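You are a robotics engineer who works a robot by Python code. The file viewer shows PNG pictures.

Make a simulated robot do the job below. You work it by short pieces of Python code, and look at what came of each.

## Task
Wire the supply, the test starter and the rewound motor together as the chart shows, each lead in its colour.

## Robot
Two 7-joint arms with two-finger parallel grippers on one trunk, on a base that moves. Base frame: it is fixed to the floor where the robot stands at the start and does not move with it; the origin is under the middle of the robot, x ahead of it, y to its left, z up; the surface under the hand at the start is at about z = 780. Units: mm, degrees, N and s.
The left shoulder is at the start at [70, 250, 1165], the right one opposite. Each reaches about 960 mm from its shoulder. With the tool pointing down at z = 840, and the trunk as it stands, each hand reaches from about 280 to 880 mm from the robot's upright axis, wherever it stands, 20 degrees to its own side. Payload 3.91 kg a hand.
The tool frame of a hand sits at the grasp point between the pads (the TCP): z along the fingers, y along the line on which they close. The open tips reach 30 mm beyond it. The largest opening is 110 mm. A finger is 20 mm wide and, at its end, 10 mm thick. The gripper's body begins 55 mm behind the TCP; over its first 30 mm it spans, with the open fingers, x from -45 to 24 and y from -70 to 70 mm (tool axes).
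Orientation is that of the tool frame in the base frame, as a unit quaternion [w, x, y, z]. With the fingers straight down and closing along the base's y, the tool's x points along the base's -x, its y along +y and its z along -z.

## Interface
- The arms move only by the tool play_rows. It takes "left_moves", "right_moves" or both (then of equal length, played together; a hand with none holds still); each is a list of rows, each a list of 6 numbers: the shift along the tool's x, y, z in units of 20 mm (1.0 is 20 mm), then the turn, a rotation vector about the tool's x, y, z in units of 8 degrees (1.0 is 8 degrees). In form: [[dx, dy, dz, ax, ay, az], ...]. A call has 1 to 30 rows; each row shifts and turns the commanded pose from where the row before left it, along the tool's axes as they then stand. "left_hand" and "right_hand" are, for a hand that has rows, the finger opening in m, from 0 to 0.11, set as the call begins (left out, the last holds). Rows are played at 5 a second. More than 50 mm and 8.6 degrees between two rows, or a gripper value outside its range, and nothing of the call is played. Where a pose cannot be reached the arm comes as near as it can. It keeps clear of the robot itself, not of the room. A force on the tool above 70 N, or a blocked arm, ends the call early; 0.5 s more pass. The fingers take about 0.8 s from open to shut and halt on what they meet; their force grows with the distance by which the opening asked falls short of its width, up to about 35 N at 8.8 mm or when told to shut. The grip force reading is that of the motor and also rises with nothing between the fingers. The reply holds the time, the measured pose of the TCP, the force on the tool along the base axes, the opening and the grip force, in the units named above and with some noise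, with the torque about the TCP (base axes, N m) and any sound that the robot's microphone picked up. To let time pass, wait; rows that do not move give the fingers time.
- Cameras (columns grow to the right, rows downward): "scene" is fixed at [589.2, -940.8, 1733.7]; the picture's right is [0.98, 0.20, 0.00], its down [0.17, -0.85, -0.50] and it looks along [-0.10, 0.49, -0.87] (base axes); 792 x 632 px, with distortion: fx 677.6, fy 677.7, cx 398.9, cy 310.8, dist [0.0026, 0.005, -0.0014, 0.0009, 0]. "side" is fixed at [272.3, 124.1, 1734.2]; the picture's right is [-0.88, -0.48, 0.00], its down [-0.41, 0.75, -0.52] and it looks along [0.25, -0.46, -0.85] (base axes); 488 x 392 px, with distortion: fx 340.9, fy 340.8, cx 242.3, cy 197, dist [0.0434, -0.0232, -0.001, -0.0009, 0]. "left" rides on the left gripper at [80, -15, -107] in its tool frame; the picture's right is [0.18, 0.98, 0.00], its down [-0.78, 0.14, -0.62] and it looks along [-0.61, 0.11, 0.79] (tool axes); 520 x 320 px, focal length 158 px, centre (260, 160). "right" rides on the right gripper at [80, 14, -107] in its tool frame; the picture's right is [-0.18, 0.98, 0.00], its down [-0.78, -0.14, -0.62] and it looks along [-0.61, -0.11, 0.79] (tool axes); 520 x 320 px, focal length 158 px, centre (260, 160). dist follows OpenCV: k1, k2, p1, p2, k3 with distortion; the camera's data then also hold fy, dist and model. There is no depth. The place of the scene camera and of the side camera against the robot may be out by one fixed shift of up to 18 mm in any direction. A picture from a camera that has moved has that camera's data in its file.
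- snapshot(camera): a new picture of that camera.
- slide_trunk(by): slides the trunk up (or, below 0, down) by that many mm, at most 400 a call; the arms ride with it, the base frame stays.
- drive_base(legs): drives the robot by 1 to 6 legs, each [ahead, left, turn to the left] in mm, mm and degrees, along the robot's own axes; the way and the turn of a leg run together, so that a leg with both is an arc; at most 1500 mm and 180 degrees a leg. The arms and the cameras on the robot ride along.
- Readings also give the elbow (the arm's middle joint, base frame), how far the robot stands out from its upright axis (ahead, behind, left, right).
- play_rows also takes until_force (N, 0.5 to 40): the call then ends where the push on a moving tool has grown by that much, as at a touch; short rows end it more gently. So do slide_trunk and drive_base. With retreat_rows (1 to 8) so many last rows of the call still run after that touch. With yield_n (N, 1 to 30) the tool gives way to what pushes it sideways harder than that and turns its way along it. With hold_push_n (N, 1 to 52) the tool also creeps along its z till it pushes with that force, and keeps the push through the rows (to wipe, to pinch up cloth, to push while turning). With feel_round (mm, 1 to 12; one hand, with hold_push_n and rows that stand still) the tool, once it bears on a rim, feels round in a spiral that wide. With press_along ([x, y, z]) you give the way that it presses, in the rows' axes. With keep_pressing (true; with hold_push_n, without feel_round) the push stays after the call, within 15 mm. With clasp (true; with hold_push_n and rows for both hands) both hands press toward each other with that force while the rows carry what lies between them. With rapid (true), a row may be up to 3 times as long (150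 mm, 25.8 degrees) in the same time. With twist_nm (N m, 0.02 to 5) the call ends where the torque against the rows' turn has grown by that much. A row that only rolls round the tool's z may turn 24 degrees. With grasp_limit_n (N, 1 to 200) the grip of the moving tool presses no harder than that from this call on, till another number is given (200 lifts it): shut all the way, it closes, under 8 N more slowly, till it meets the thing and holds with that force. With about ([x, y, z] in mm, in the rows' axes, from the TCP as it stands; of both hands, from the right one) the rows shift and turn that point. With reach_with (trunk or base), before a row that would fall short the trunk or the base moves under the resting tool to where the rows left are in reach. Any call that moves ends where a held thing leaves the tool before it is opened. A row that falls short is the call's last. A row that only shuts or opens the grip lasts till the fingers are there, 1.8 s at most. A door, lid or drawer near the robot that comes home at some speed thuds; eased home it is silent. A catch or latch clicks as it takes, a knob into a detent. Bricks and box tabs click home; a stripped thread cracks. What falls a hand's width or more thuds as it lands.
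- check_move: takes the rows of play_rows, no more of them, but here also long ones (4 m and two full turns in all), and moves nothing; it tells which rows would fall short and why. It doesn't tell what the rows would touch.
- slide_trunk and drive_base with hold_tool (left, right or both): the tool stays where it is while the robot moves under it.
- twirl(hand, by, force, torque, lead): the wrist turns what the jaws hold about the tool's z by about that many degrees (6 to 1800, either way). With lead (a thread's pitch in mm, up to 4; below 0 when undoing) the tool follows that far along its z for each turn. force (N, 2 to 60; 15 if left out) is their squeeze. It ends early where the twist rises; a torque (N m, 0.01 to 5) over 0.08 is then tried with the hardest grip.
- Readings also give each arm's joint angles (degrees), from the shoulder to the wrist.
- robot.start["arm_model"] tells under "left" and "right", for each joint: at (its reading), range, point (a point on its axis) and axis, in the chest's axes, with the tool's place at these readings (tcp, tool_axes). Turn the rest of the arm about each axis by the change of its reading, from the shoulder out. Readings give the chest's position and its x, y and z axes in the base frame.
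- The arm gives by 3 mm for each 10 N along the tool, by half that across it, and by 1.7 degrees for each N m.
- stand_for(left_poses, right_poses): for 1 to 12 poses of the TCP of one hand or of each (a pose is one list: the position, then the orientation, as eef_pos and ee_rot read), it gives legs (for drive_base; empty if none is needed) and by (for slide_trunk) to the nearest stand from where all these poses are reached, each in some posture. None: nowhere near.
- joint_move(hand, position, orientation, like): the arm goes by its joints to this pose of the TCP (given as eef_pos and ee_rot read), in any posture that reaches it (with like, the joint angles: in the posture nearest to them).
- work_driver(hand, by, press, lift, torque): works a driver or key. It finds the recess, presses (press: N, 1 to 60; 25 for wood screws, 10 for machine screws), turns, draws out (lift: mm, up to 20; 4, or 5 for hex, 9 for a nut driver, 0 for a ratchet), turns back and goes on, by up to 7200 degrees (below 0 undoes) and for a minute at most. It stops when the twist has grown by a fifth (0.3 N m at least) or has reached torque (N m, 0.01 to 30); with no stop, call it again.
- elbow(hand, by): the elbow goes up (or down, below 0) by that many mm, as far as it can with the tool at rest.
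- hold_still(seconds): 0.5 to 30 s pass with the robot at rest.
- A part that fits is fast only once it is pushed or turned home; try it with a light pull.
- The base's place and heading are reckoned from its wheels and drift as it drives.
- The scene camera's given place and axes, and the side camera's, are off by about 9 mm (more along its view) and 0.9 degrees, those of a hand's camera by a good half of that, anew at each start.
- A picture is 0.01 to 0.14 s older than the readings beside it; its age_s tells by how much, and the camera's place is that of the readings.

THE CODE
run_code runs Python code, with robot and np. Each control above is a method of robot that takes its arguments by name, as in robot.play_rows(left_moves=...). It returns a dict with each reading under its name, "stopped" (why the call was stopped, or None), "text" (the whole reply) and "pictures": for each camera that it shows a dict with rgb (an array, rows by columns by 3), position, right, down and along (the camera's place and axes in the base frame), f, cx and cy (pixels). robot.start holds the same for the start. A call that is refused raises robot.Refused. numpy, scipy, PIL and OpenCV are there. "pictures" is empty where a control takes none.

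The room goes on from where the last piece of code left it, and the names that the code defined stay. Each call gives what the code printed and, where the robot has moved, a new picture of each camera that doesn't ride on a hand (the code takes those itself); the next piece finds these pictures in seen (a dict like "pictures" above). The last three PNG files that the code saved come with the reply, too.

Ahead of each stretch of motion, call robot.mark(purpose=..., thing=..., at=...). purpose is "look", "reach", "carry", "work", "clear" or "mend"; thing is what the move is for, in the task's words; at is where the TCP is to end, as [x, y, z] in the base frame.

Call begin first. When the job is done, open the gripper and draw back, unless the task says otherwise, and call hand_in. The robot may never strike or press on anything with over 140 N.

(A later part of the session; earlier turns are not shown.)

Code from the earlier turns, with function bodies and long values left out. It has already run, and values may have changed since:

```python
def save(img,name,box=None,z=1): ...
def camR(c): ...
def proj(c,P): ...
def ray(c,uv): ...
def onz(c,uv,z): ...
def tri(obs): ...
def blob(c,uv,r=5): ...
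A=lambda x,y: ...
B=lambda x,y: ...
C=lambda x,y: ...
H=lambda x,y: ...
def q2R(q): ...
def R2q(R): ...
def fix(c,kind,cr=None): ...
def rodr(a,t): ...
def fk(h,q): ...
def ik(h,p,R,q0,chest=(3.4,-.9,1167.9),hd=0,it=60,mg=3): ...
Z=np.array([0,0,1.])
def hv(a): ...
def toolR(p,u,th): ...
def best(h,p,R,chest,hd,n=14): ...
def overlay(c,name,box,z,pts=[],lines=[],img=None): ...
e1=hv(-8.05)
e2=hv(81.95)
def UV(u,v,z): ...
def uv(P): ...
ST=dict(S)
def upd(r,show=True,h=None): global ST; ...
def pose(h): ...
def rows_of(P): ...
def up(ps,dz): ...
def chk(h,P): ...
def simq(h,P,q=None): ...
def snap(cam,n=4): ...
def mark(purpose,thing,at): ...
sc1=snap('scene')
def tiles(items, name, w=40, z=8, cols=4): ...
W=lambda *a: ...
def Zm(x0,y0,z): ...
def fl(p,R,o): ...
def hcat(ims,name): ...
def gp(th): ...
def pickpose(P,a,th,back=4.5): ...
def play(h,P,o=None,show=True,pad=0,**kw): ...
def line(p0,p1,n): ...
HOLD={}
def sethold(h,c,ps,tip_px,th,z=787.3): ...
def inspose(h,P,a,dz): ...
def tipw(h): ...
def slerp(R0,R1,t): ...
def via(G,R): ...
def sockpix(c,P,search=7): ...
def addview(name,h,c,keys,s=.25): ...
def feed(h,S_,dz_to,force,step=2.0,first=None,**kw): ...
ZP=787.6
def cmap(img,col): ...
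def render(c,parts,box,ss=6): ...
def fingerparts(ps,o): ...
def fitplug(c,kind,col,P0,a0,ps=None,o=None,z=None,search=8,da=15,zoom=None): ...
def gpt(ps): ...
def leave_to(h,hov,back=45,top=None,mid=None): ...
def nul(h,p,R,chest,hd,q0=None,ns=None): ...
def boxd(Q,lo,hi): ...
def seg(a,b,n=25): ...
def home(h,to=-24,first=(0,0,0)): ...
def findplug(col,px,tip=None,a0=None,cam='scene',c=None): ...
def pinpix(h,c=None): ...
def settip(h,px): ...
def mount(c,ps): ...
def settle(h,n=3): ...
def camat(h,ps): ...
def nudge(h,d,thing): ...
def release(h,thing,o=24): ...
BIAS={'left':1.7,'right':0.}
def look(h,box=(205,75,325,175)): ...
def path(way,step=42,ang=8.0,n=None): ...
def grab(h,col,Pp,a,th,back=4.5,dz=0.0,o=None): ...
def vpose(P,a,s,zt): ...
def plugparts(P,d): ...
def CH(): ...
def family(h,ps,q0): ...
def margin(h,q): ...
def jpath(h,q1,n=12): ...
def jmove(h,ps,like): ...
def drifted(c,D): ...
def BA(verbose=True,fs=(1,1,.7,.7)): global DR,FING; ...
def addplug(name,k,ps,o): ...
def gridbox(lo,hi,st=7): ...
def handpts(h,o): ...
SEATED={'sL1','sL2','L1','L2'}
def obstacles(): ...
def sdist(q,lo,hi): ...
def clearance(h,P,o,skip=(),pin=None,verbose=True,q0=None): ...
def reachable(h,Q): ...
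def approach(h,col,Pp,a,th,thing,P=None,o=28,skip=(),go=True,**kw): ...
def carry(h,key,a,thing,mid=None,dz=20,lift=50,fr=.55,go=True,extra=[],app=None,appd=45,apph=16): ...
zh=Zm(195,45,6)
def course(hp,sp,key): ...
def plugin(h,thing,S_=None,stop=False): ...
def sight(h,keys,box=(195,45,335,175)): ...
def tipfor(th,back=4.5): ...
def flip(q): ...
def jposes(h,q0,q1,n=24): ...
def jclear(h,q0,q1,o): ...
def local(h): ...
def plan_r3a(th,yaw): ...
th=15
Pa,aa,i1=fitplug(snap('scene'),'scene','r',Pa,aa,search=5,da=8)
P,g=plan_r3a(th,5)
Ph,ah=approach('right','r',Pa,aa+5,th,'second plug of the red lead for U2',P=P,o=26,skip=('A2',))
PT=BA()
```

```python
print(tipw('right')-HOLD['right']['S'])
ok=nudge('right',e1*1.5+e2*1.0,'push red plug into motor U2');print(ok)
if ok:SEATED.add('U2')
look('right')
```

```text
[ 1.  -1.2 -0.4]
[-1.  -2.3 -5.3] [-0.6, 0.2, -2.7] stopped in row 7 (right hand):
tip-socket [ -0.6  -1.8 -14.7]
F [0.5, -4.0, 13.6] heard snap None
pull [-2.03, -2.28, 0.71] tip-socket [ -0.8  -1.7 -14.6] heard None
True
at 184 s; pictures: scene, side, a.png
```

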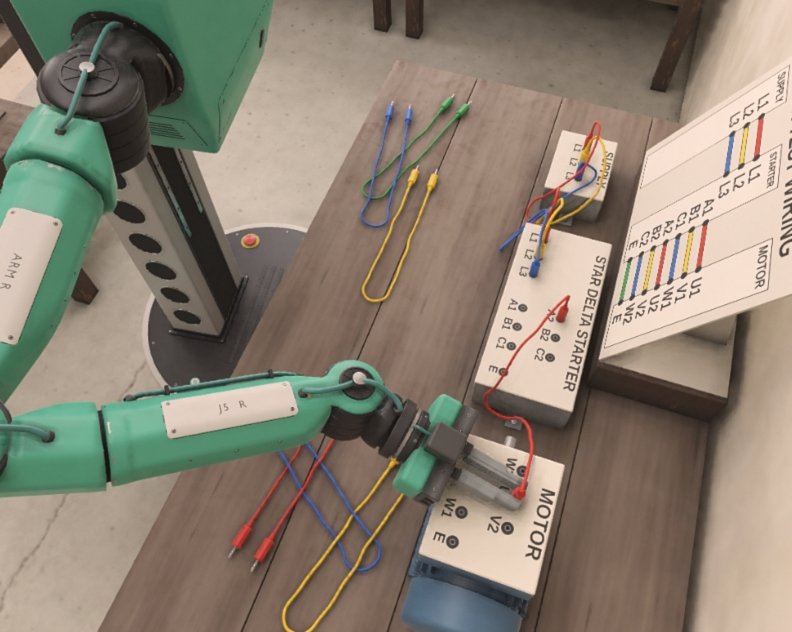

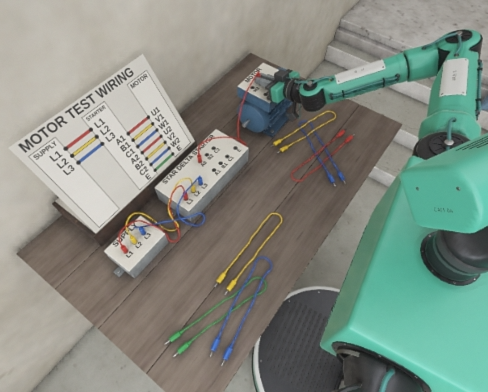

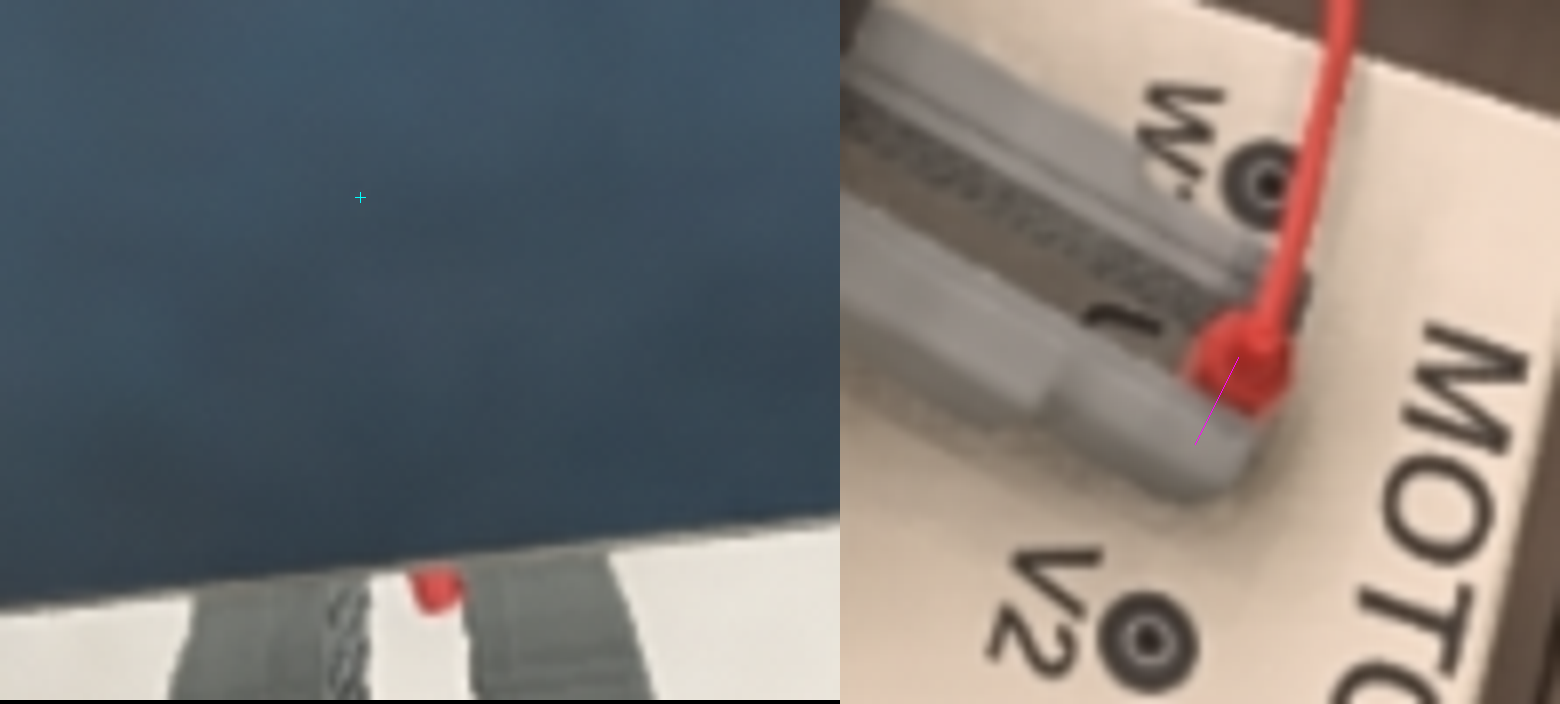

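```python
sc=snap('scene')
Y3={k:fitplug(sc1,'scene','y',PT[k],67,search=5,da=6)[:2] for k in('y3a','y3b')}
def plan_y3b(th,yaw):
    g=pickpose(Y3['y3b'][0],Y3['y3b'][1]+yaw,th);hov=up(g,28);p0=pose('right');Gb=gpt(p0)-p0[1][:,2]*60+Z*12
    return path([p0,via(Gb,p0[1]),via(UV(610,-600,985),slerp(p0[1],hov[1],.35)),via(gpt(hov)+[-18,5,70],slerp(p0[1],hov[1],.92)),hov]),g
for th_,yaw in((45,0),(45,-15),(45,-25),(36,-15),(36,-25),(30,-20)):
    P,g=plan_y3b(th_,yaw);print(th_,yaw,len(P));clearance('right',P+[g],26,skip=('U2',))
```

```text
scene y plug [ 512.2 -632.9  787.6] dir 65.6 fill 0.97
scene y plug [ 544.8 -648.1  787.6] dir 66.3 fill 0.97
45 0 24
NOT CLEAR body/motor body -19@24; body/motor -16@24; camera/motor 6@24; camera/motor body 10@24; tips/bench 1@24 | elbow z min 1145 margin 7 min j6 -59 end [70, 84, -103, 93, 143, -45, 86]
45 -15 25
NOT CLEAR body/motor body -4@24; body/motor -1@24; tips/bench 1@25; camera/motor 11@25; tips/motor 5@0 | elbow z min 1154 margin 6 min j6 -57 end [75, 87, -110, 100, 140, -30, 98]
45 -25 25
NOT CLEAR body/motor body 8@24; body/motor 9@0; tips/bench 1@25; tips/motor 5@0; camera/motor 15@25 | elbow z min 1157 margin 6 min j6 -57 end [77, 89, -113, 105, 132, -20, 113]
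36 -15 24
NOT CLEAR body/motor body -10@23; body/motor -7@23; camera/motor -1@24; tips/bench 1@24; camera/motor body 12@24 | elbow z min 1153 margin 6 min j6 -63 end [74, 86, -105, 102, 117, -34, 121]
36 -25 25
NOT CLEAR body/motor body -1@24; camera/motor 1@25; body/motor 2@24; tips/bench 1@25; tips/motor 5@0 | elbow z min 1156 margin 5 min j6 -64 end [76, 88, -108, 106, 106, -28, 140]
30 -20 24
NOT CLEAR body/motor body -11@23; body/motor -8@23; camera/motor -7@24; camera/motor body 7@24; tips/bench 1@24 | elbow z min 1153 margin 5 min j6 -69 end [75, 86, -104, 105, 102, -36, 141]
at 184 s; pictures: none, as the robot has not moved
```

```python
cz=fix(camat('right',(np.zeros(3),np.eye(3))),'right')
for u in((139,206),(397.5,172),(109.5,249),(443,217),(118,253),(436,223)):
    d=ray(cz,u);print(u,[ (cz['position']+d*(x-cz['position'][0])/d[0]).round(1).tolist() for x in(24,)])
for th_,yaw in((52,-12),(52,-18),(55,-12),(55,-18)):
    P,g=plan_y3b(th_,yaw);print(th_,yaw,len(P));clearance('right',P+[g],26,skip=('U2',))
```

```text
(139, 206) [[24.0, -53.7, -57.3]]
(397.5, 172) [[24.0, 53.9, -57.1]]
(109.5, 249) [[24.0, -53.0, -75.7]]
(443, 217) [[24.0, 53.8, -75.7]]
(118, 253) [[24.0, -48.1, -77.4]]
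(436, 223) [[24.0, 50.9, -77.1]]
52 -12 25
NOT CLEAR body/motor body -3@24; body/motor 0@24; tips/bench 1@25; tips/motor 5@0; fingers/motor 9@0 | elbow z min 1152 margin 4 min j6 -52 end [74, 87, -112, 96, 160, -34, 77]
52 -18 25
NOT CLEAR body/motor body 5@25; body/motor 8@25; tips/bench 1@25; tips/motor 5@0; fingers/motor 9@0 | elbow z min 1155 margin 3 min j6 -52 end [76, 88, -115, 99, 161, -27, 79]
55 -12 25
NOT CLEAR body/motor body -1@24; body/motor 2@24; tips/bench 1@25; tips/motor 5@0; fingers/motor 9@0 | elbow z min 1137 margin 3 min j6 -50 end [32, 86, -69, 95, 161, -36, 75]
55 -18 25
NOT CLEAR body/motor body 7@24; body/motor 9@0; tips/bench 1@25; tips/motor 5@0; fingers/motor 9@0 | elbow z min 1157 margin 3 min j6 -50 end [106, 90, -144, 101, 161, -27, 79]
at 184 s; pictures: none, as the robot has not moved
```

```python
def handpts(h,o):
    sy=1 if h=='right' else -1
    tips_=np.vstack([gridbox(np.array([-10,min(s*o/2,s*(o/2+10)),8.]),np.array([10,max(s*o/2,s*(o/2+10)),30.]),4) for s in(1,-1)])
    fing=np.vstack([gridbox(np.array([-11,min(s*o/2,s*(o/2+19)),-55.]),np.array([11,max(s*o/2,s*(o/2+19)),8.]),5) for s in(1,-1)])
    body=np.vstack([gridbox(np.array([-26,-56,-95.]),np.array([26,56,-54.])),gridbox(np.array([-52,-24,-120.]),np.array([-26,24,-56.])),gridbox(np.array([-38,-42,-150.]),np.array([38,42,-95.]),10)])
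    cam=np.vstack([gridbox(np.array([66,sy*15-24,-142.]),np.array([113,sy*15+24,-95.])),gridbox(np.array([30,sy*8-14,-142.]),np.array([70,sy*8+14,-125.]),10)])
    return {'tips':tips_,'fingers':fing,'body':body,'camera':cam}
th=47
P,g=plan_y3b(th,-16)
for q,e,pts in simq('right',P+[g])[::3]: print(q.round(),pts[3].round())
if clearance('right',P+[g],27,skip=('U2',)) and reachable('right',P+[g]):
    release('right','red plug in motor U2',24)
    P,g=plan_y3b(th,-16)
    Ph,ah=approach('right','y',Y3['y3b'][0],Y3['y3b'][1]-16,th,'first plug of the yellow lead for V1',P=P,o=26,skip=('U2',))
    c,ps=HOLD['right']['pk'];Ph,ah,im=fitplug(c,'right','y',Ph,66,ps,26,search=3,da=3);im.save('a.png')
```

```text
[ 76.  87. -99. 116. -11. -44. 104.] [ 156. -825. 1157.]
[ 77.  97. -99. 130.  -8. -48. 101.] [  88. -826. 1173.]
[ 79. 101. -96. 137.  13. -53. 107.] [  56. -822. 1180.]
[ 81. 103. -92. 137.  38. -55. 111.] [  48. -821. 1180.]
[ 83. 101. -89. 132.  61. -55. 115.] [  60. -823. 1177.]
[ 83. 100. -91. 126.  79. -52. 121.] [  68. -824. 1175.]
[ 82.  99. -95. 119.  97. -44. 123.] [  74. -825. 1174.]
[  79.   94. -105.  109.  125.  -34.  111.] [ 102. -827. 1168.]
[  77.   90. -109.  102.  140.  -31.  101.] [ 132. -827. 1160.]
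clear tips/bench 1@25; body/motor 11@0; body/motor body 12@25; tips/motor 5@0; camera/motor 14@25 | elbow z min 1155 margin 6 min j6 -55 end [75, 88, -111, 100, 146, -29, 94]
open 23.7 [-0.1, -0.7, -0.5] None
clear tips/bench 1@25; body/motor 11@0; body/motor body 12@25; camera/motor 14@25; tips/motor 5@0 | elbow z min 1155 margin 6 min j6 -55 end [75, 88, -111, 100, 146, -29, 93]
24 rows
right t 189.9 p [531.2, -664.4, 838.1] F [0.4, -0.5, -0.4] open 26.0 grip 0.0 q [74, 91, -106, 103, 139, -31, 100]
{"right joints allow a turn about the tool's z of": [70.0, -270.0], 'stops so far': '1, the hardest at 85 N'}
right y plug [ 546.  -645.9  787.6] dir 67.6 fill 0.96
hand minus scene [1.2 2.3 0. ] 17.334662751046835 drift [1.2 0.5 1. ] aim err [ 0.2 -0.7  1.5]
right y plug [ 545.9 -645.9  787.6] dir 67.4 fill 0.96
at 190 s; pictures: scene, side, b.png, a.png
```

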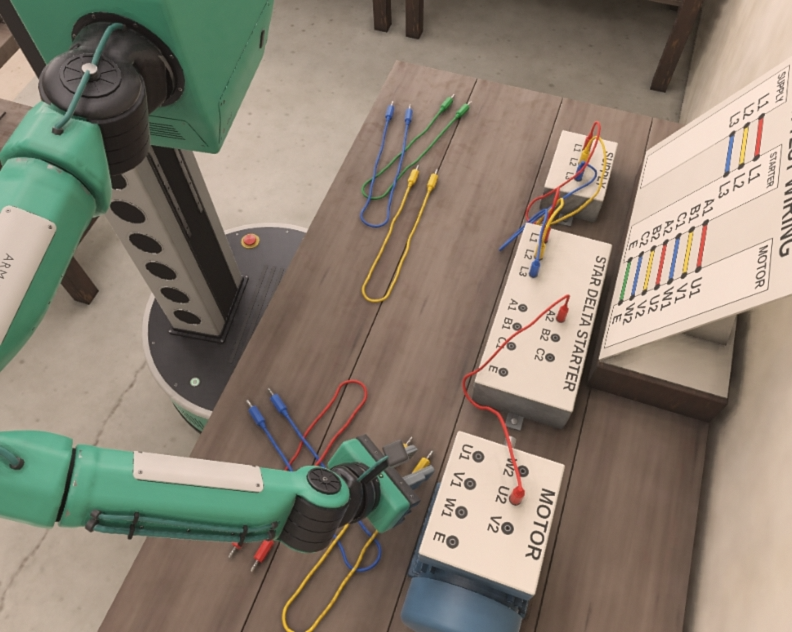

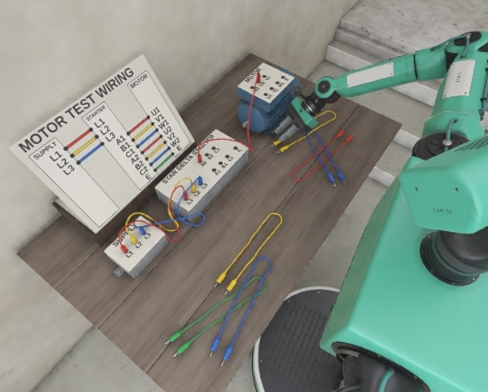

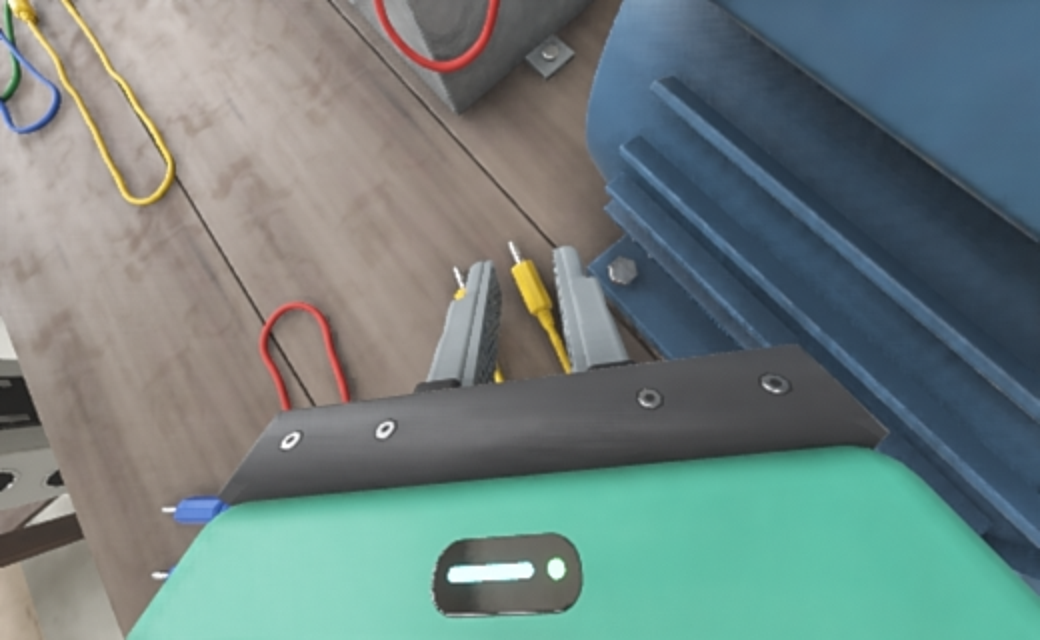

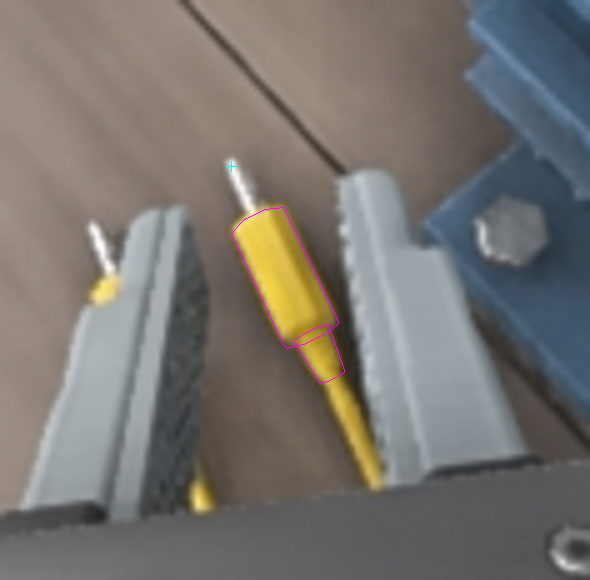

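```python
def carry(h,key,a,thing,mid=None,dz=20,lift=50,fr=.55,go=True,extra=[],app=None,appd=45,apph=16,first=None):
    p0=pose(h);G0=gpt(p0);hv1=inspose(h,PT[key],a,dz);G1=gpt(hv1);d=(G0-G1)*[1,1,0];d/=np.linalg.norm(d)
    M=np.array(mid,float) if mid is not None else np.r_[(G0*.55+G1*.45)[:2],max(G1[2]+5,G0[2]+110)]
    da=hv(a if app is None else app);f=-d*8 if first is None else first
    way=[p0,via(G0+f+Z*lift,slerp(p0[1],hv1[1],.04)),via(M,slerp(p0[1],hv1[1],fr))]+[via(G,slerp(p0[1],hv1[1],f)) for G,f in extra]+[via(G1+da*appd+Z*apph,slerp(p0[1],hv1[1],.97)),hv1]
    P=path(way);end=inspose(h,PT[key],a,-15.5)
    ok=clearance(h,P,12,pin=1) and clearance(h,P+[end],12,verbose=False) and reachable(h,P+[end]);print(len(P)-1,'rows')
    if not(ok and go): return False
    mark('carry',thing,end[0]);HOLD[h].update(key=key,a=a)
    for i in range(0,len(P)-1,30):
        r=play(h,P[i:i+31])
        if r['stopped']:return False
    return True
def plugin(h,thing,S_=None,stop=False):
    H_=HOLD[h];a=H_['a'];S_=(local(h) if S_ is None else S_)+hv(a)*BIAS[h];H_['S']=S_
    mark('work',thing,inspose(h,S_,a,-15.5)[0])
    r=play(h,path([pose(h),inspose(h,S_,a,5.5)],step=14),show=False)
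    if r['stopped']:print(r['stopped']);return False
    c=settle(h);cf=fix(c,h);H_['low']=c;e=[]
    for k in H_['M']:
        if np.linalg.norm(PT[k]-PT[H_['key']])>110: continue
        Q=PT[k]+S_-hv(a)*BIAS[h]-PT[H_['key']];u,q,rad,sd_=sockpix(cf,Q,3)
        if q>30 and sd_<.35: e.append((u-proj(cf,Q)[0])[0]*.85)
    print('above',tipw(h)-S_,'side shift',np.array(e))
    if e: S_=H_['S']=S_+pose(h)[1][:,1]*np.clip(np.median(e),-2,2)
    r=feed(h,S_,-9 if not stop else -5,8,step=2.6,show=False);d=(tipw(h)-S_)[2];F=np.array(r[h+'_ft_force']);print('F',F,r['stopped'] and r['stopped'][:30])
    if stop: return None
    if d>-3.5: print('NOT IN');return False
    ok=home(h,first=np.clip(F*[.3,.3,0],-1.2,1.2))
    if ok: SEATED.add(H_['key'])
    return ok
BIAS['right']=-.3
Pp=Ph-hv(ah)*4.5+hv(51)*4.5
if clearance('right',line(pose('right'),pickpose(Pp,51,th),2),26) and grab('right','y',Pp,51,th,dz=-.4):
    if carry('right','V1',172,'yellow lead to motor V1',first=-e1*18,lift=55,mid=UV(600,-585,945),fr=.5,dz=20,appd=50,apph=14): sight('right',['V1','U1','W1','mE','V2'])
```

```text
clear body/motor body 9@2; tips/bench 1@2; camera/motor 12@2; body/motor 12@2; tips/motor foot 5@2 | elbow z min 1152 margin 19 min j6 -32 end [72, 87, -108, 100, 145, -29, 94]
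F [0.6, 0.4, -0.3]
open 11.5 F [0.07, -0.19, -0.13] aim err [-0.4 -1.2 -2. ] drift [ 0.9 -1.2 -1.5]
right y plug [ 546.2 -647.2  787.6] dir 51.5 fill 0.94
tip in tool [19.8 -1.  50. ] dir off 0.5087809510659298
NOT CLEAR tips/bench -2@0; body/motor body 9@0; camera/motor 11@0; body/motor 12@0; plug/bench 7@0 | elbow z min 1151 margin 17 min j6 -62 end [83, 92, -85, 118, 62, -55, 43]
22 rows
at 192 s; pictures: scene, side, c.png
```

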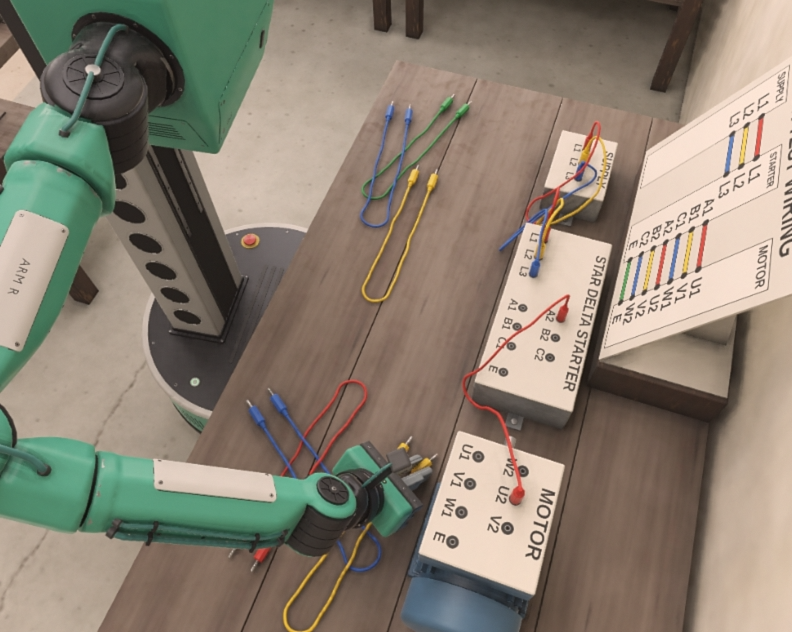

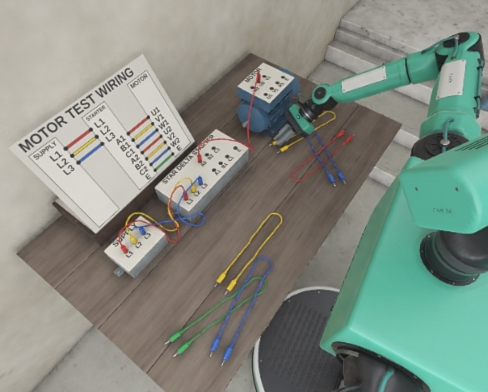

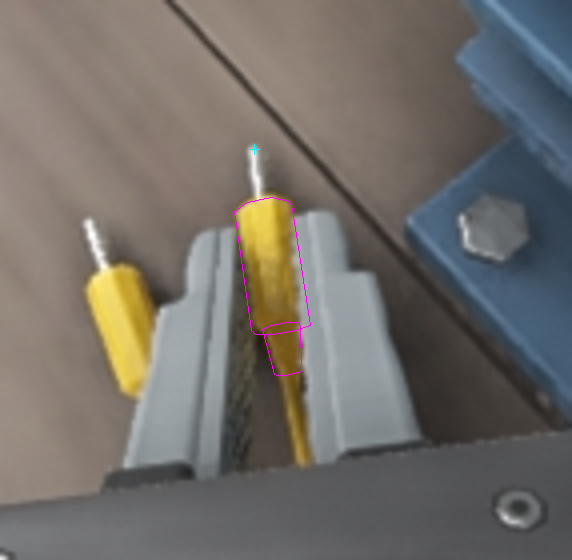

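```python
import inspect
def clearance(h,P,o,skip=(),pin=None,verbose=True,q0=None):
    HP=handpts(h,o)
    if pin is not None:
        th=np.radians(HOLD[h]['th']);HP['plug']=HOLD[h]['tip']-np.linspace(0,45,10)[:,None]*[np.cos(th),0,np.sin(th)]
    O=obstacles();res={};D=[P[0]]
    for a_,b_ in zip(P[:-1],P[1:]): D+=line(a_,b_,3)[1:]
    sims=simq(h,P,q0)
    def upd_(part,Q,rad,i):
        q=np.c_[Q@e1,Q@e2,Q[:,2]];ds={k:sdist(q,*b).min()-rad for k,b in O.items() if k.split()[-1] not in skip}
        m=q[:,1]>-365-rad
        if m.any(): ds['chart']=((835+.565*(q[m,2]-870)-q[m,0])*.87).min()-rad
        for k,d in ds.items():
            if i<1 and part=='tips' and k=='bench':continue
            if d<res.get((part,k),(1e9,))[0]:res[(part,k)]=(d,i)
    for i,(p,R) in enumerate(D):
        for part,Q in HP.items(): upd_(part,Q@R.T+p,0,i/3)
    for i,(q,e,pts) in enumerate(sims):
        upd_('forearm',seg(pts[3],pts[5]),44,i);upd_('elbow',seg(pts[1],pts[3]),62,i)
    lim={'tips':-1.5,'fingers':1.5,'body':8,'camera':8,'forearm':10,'elbow':25,'plug':1}
    bad=[(k,v) for k,v in res.items() if v[0]<(lim[k[0]] if k[1]=='bench' or k[0]!='tips' else 1)]
    near=sorted(res.items(),key=lambda kv:kv[1][0]-lim[kv[0][0]])[:5]
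    if verbose or bad: print('clear' if not bad else 'NOT CLEAR','; '.join('%s/%s %.0f@%.0f'%(*k,*v) for k,v in near),'| elbow z min %.0f'%min(s[2][3,2] for s in sims),'margin %.0f'%min(margin(h,s[0]) for s in sims),'min |j6| %.0f'%min(abs(s[0][5]) for s in sims),'end',sims[-1][0].round().astype(int).tolist())
    return not bad
def grab(h,col,Pp,a,th,back=4.5,dz=0.0,o=None):
    g=up(pickpose(np.r_[Pp[:2],ZP],a,th,back),dz);p0=pose(h)
    dz_=p0[0][2]-g[0][2]
    way=[p0,g] if dz_<16 else [p0,up(g,12),g]
    P=path(way,step=16 if dz_<40 else 24)
    if not clearance(h,P,o or ST[h+'_opening'],verbose=False): return None
    r=play(h,P,o=o,show=False)
    if r['stopped']: print(r['stopped']);return None
    print('F',r[h+'_ft_force']);z1=r[h+'_eef_pos'][2]
    r=upd(robot.play_rows(**{h+'_moves':[[0]*6],h+'_hand':0.0}),False);z2=r[h+'_eef_pos'][2]
    c=settle(h);ps=pose(h);zp=ZP-((z1+z2+ps[0][2])/3-ps[0][2]);print('open',r[h+'_opening'],'F',r[h+'_mean force'],'aim err',ps[0]-g[0],'z',np.array([z1,z2,ps[0][2]])-g[0][2])
    P,aa,im=fitplug(c,h,col,np.array(Pp[:2]),a,ps,ST[h+'_opening']+1,search=3,da=3,z=zp)
    t=ps[1].T@(P+hv(aa)*30.8-ps[0]);print('tip in tool',t,'dir off',aa-a);t[1]=-.3
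    HOLD[h]=dict(tip=t,th=th,col=col,c=c,ps=ps,zp=zp);im.save('c.png');return 10.3<r[h+'_opening']<13.2
H_=HOLD['right'];H_['zp']=ZP-1.0;settip('right',proj(fix(H_['c'],'right'),H_['ps'][0]+H_['ps'][1]@H_['tip'])[0])
if carry('right','V1',172,'yellow lead to motor V1',first=-e1*18,lift=55,mid=UV(600,-585,945),fr=.5,dz=20,appd=50,apph=14): sight('right',['V1','U1','W1','mE','V2'])
```

```text
tip [19.5 -0.5 51.1]
clear body/motor body 9@0; camera/motor 11@0; body/motor 12@0; plug/bench 6@0; fingers/bench 13@0 | elbow z min 1151 margin 17 min |j6| 29 end [83, 92, -84, 118, 62, -55, 43]
22 rows
right t 196.7 p [588.9, -703.9, 1025.7] F [-1.3, -0.3, -0.8] open 11.5 grip 34.6 q [80, 93, -81, 119, 62, -55, 43]
{"right joints allow a turn about the tool's z of": [130.0, -210.0], 'stops so far': '1, the hardest at 85 N'}
V1 shift [ 0.9 -0.8] contrast 139 r 6.7 sd 0.09
U1 shift [ 1.2 -0.9] contrast 140 r 6.7 sd 0.13
W1 shift [ 0.7 -0.8] contrast 129 r 6.7 sd 0.11
mE shift [ 0.5 -0.7] contrast 121 r 6.7 sd 0.13
V2 shift [ 0.4 -0.5] contrast 95 r 6.6 sd 0.19
pin px [262.7 106.9] tip in tool [20.1  3.5 51.7] cost 23.1
tip-socket [-3.4  1.3 20.6] drift [-1.5  2.2 -0.5]
at 198 s; pictures: scene, side, a.png, b.png
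```

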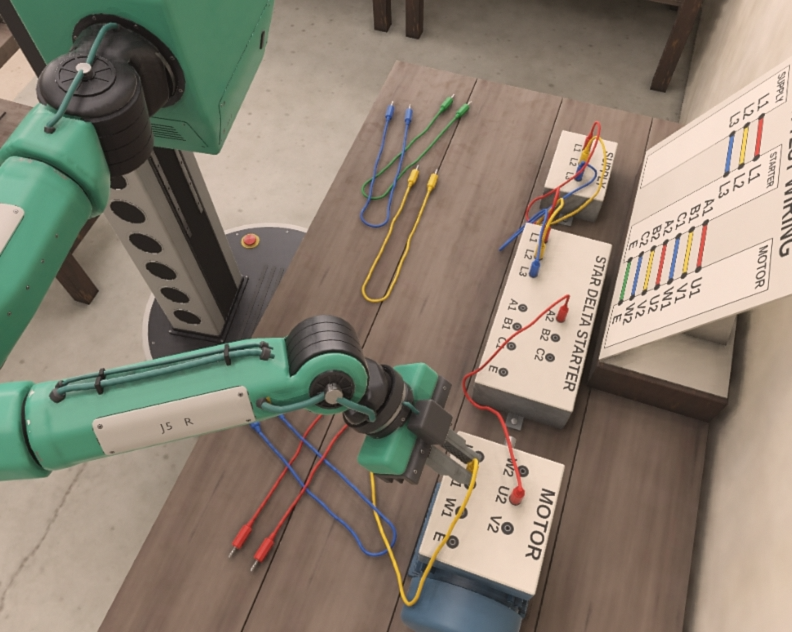

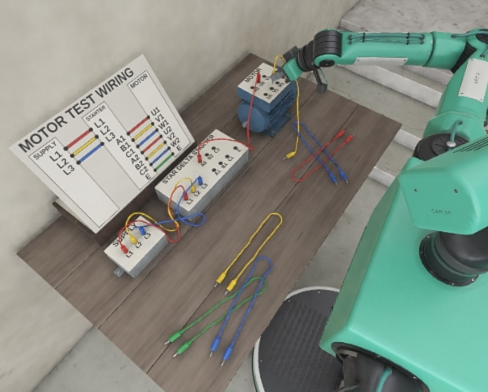

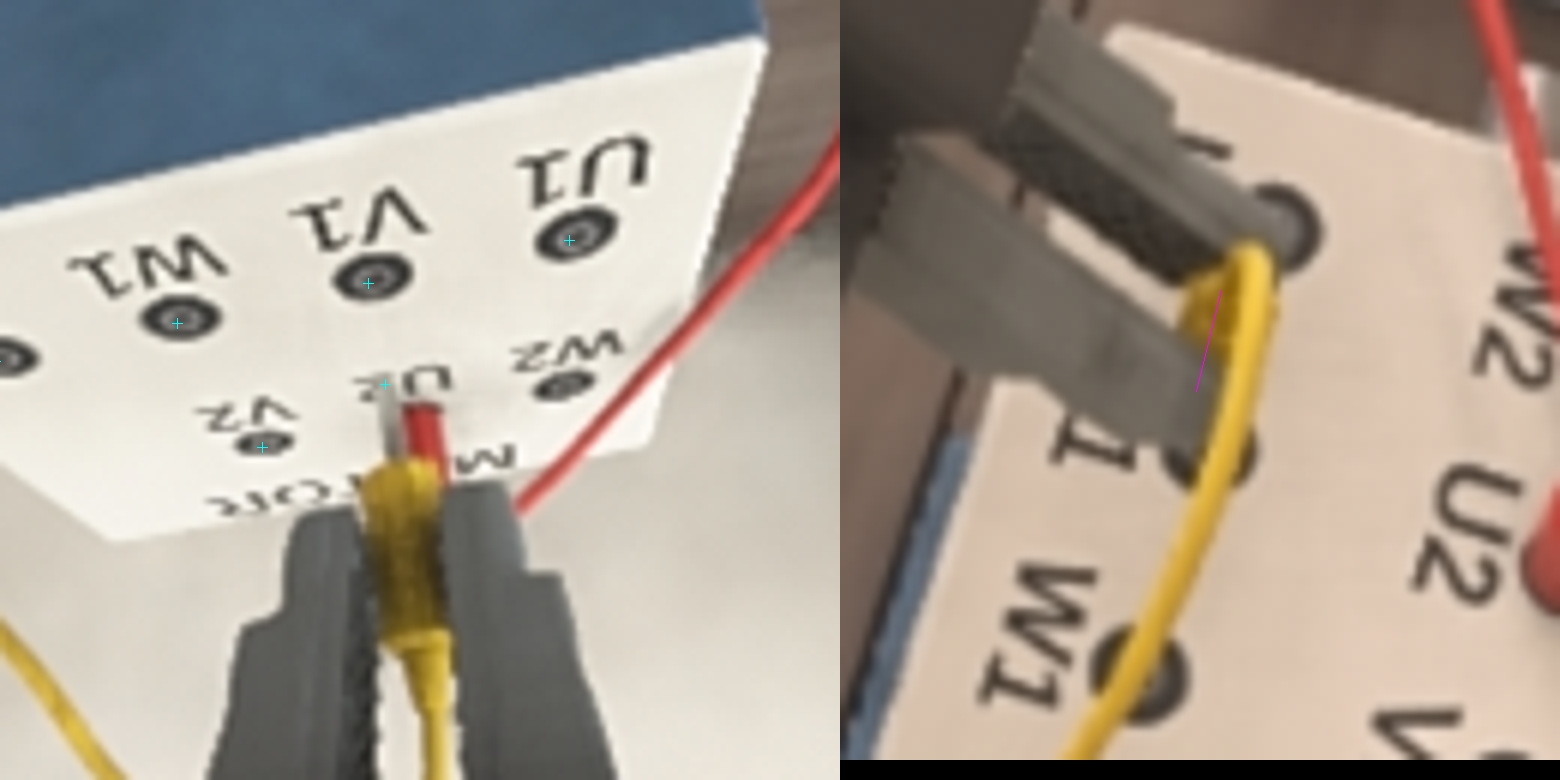

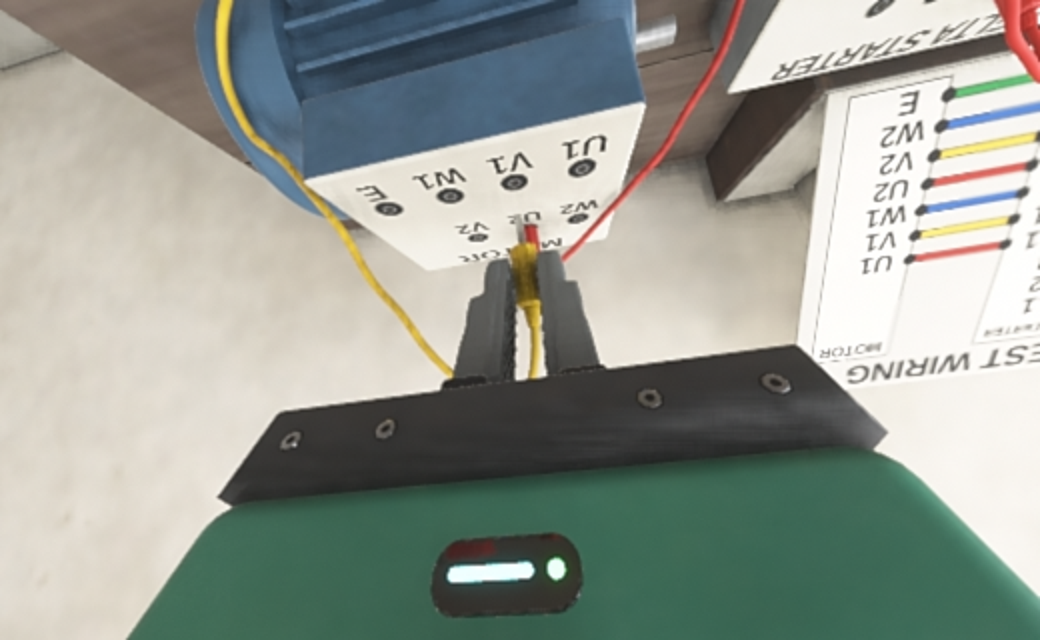

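```python
settip('right',zh(388,381))
print(plugin('right','push yellow plug into motor V1'));look('right')
```

```text
tip [19.8  0.  51.4]
socket offset [-0.8  1.2 -0.1] res 0.43
above [ 2.2 -0.8  6. ] side shift [-1.4 -1.8 -1.2 -0.9 -1.1]
tip-socket [-1.2  0.4 -5.8]
F [-0.3  0.5  3.5] None
tip-socket [ -0.7  -0.1 -14.7]
F [0.6, -2.3, 21.8] heard snap None
pull [0.32, 0.65, 3.53] tip-socket [  0.6  -1.5 -14.1] heard None
True
at 204 s; pictures: scene, side, a.png
```

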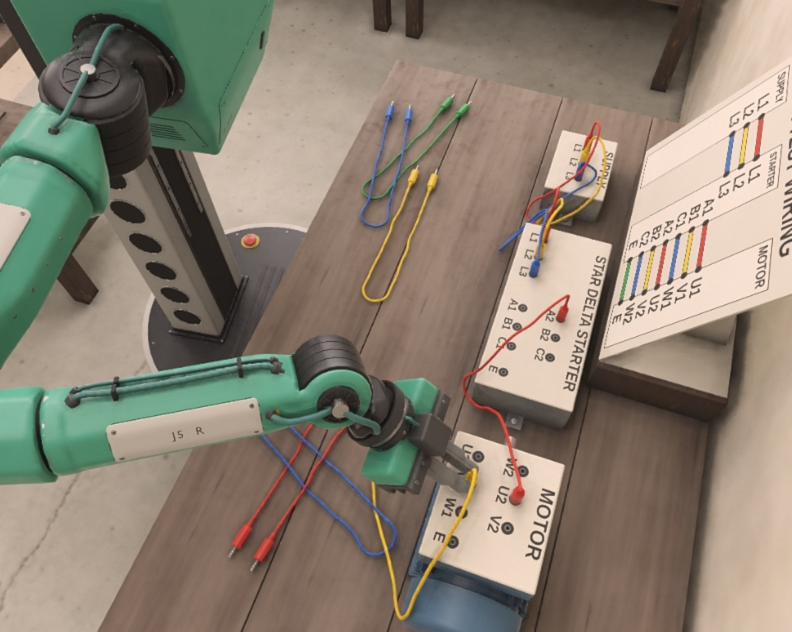

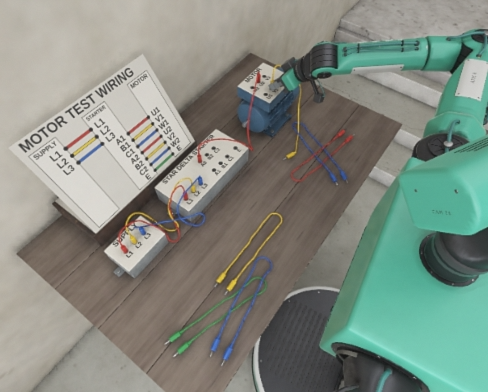

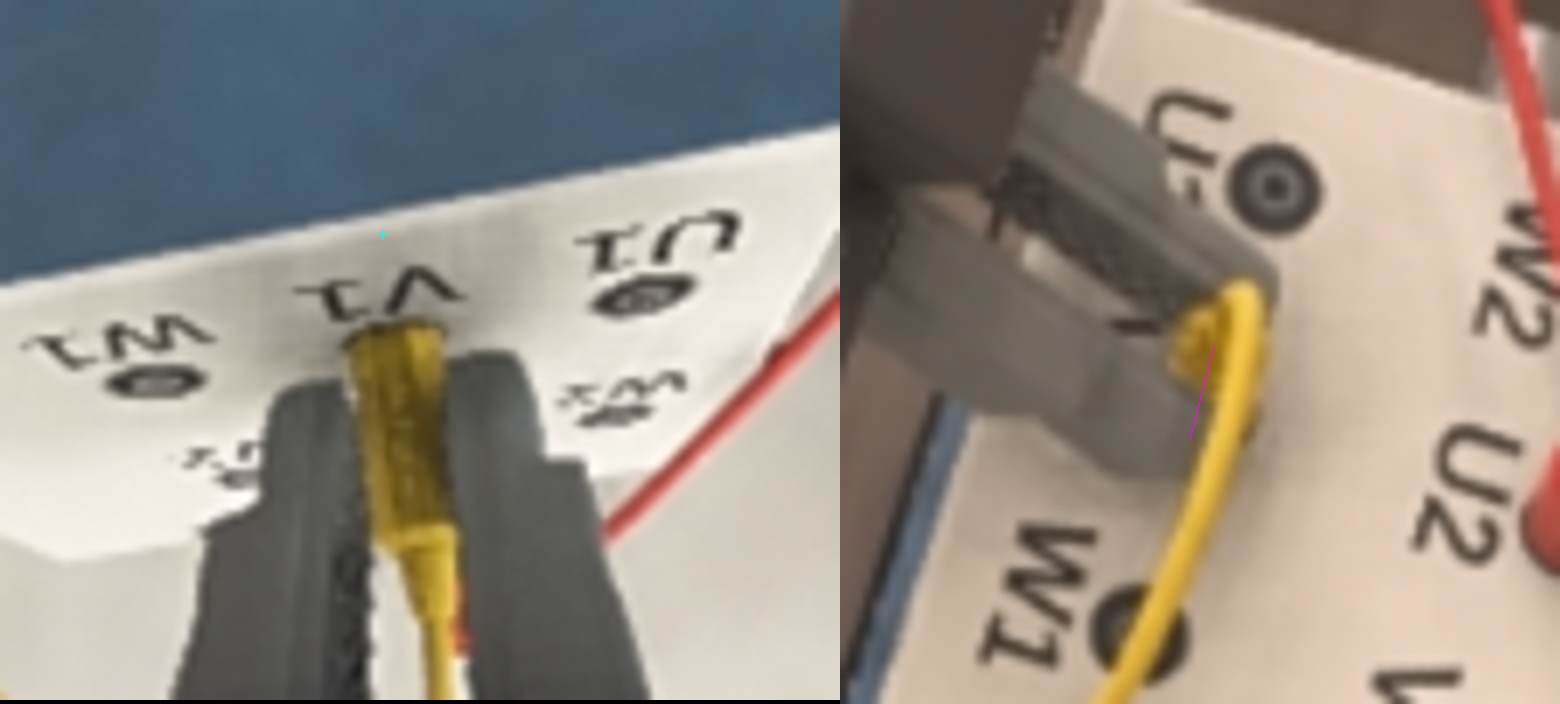

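```python
import inspect
c=snap('scene'); save(c['rgb'],'a.png',None,1.5) if False else None
```

```text
at 204 s; pictures: none, as the robot has not moved
```

```python
sc=snap('scene');sd=snap('side');rc=snap('right')
save(sc,'a.png',z=2);save(sd,'b.png',z=3);save(rc,'c.png',z=2)
print(pose('right'),ST['right_joints'] if 'right_joints' in ST else ST.keys())
print({k:v.round(1).tolist() for k,v in PT.items()})
```

```text
(array([ 589.2, -703.7,  989.6]), array([[-0.7,  0.1,  0.7],
       [ 0.1,  1. , -0.1],
       [-0.7, -0. , -0.7]])) dict_keys(['stopped', 'text', 'time_s', 'left_eef_pos', 'left_ee_rot', 'left_ft_force', 'left_ft_torque', 'left_opening', 'left_grasp_force', 'left_joint angles', 'left_elbow', 'right_eef_pos', 'right_ee_rot', 'right_ft_force', 'right_ft_torque', 'right_opening', 'right_grasp_force', 'right_joint angles', 'right_elbow', 'trunk travel left (down, up)', 'robot x, y, heading', 'stands out', 'chest position', 'chest axes', 'pictures', 'arm_model', "left joints allow a turn about the tool's z of", "right joints allow a turn about the tool's z of", 'stopped in row 8 (left hand)', 'left_mean force', 'right_mean force', 'stopped in row 12 (left hand)', 'heard', 'stopped in row 6 (left hand)', 'stopped in row 4 (left hand)', 'stopped in row 5 (left hand)', 'stopped in row 7 (left hand)', 'stops so far', 'stopped (right hand)', 'stopped in row 5 (right hand)', 'stopped in row 6 (right hand)', 'stopped in row 7 (right hand)'])
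{'A1': [653.1, -395.8, 849.8], 'A2': [709.5, -404.0, 849.7], 'B1': [648.4, -429.5, 849.7], 'B2': [704.7, -437.6, 849.7], 'C1': [643.6, -463.2, 849.7], 'C2': [699.9, -471.3, 849.7], 'E': [637.4, -506.8, 849.7], 'L1': [671.6, -265.0, 849.8], 'L2': [666.8, -298.7, 849.8], 'L3': [662.0, -332.3, 849.8], 'U1': [615.8, -672.7, 954.0], 'U2': [663.6, -713.8, 954.0], 'V1': [611.1, -706.4, 954.0], 'V2': [658.8, -747.5, 954.0], 'W1': [606.5, -740.1, 954.0], 'W2': [668.4, -680.2, 954.0], 'b1a': [358.0, 36.1, 787.3], 'b1aT': [357.1, 65.4, 787.4], 'b1b': [395.2, 34.2, 787.4], 'b1bT': [392.6, 62.3, 787.4], 'b2a': [590.8, 0.8, 787.4], 'b2b': [621.4, -18.4, 787.4], 'b3a': [293.5, -615.5, 787.4], 'b3aT': [271.3, -593.4, 787.2], 'b3b': [319.7, -591.1, 787.5], 'b3bT': [297.6, -568.6, 787.2], 'ga': [462.5, 79.1, 787.4], 'gb': [496.2, 66.3, 787.3], 'mE': [601.5, -773.7, 954.0], 'r1a': [431.8, -436.3, 787.5], 'r1aT': [426.6, -466.3, 787.4], 'r1b': [466.6, -444.1, 787.5], 'r1bT': [459.8, -473.9, 787.3], 'r2a': [325.4, -787.2, 787.5], 'r2b': [360.0, -797.2, 787.4], 'r3a': [782.6, -590.5, 787.4], 'r3b': [816.8, -599.7, 787.4], 'sL1': [727.2, -48.7, 840.5], 'sL2': [722.4, -82.4, 840.5], 'sL3': [717.7, -116.1, 840.4], 'y1a': [434.0, -118.1, 787.3], 'y1b': [469.6, -122.5, 787.4], 'y2a': [360.9, -281.6, 787.4], 'y2aT': [330.9, -286.0, 787.3], 'y2b': [369.9, -316.2, 787.4], 'y3a': [512.3, -631.4, 787.4], 'y3b': [545.2, -646.2, 787.4]}
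at 204 s; pictures: a.png, b.png, c.png
```

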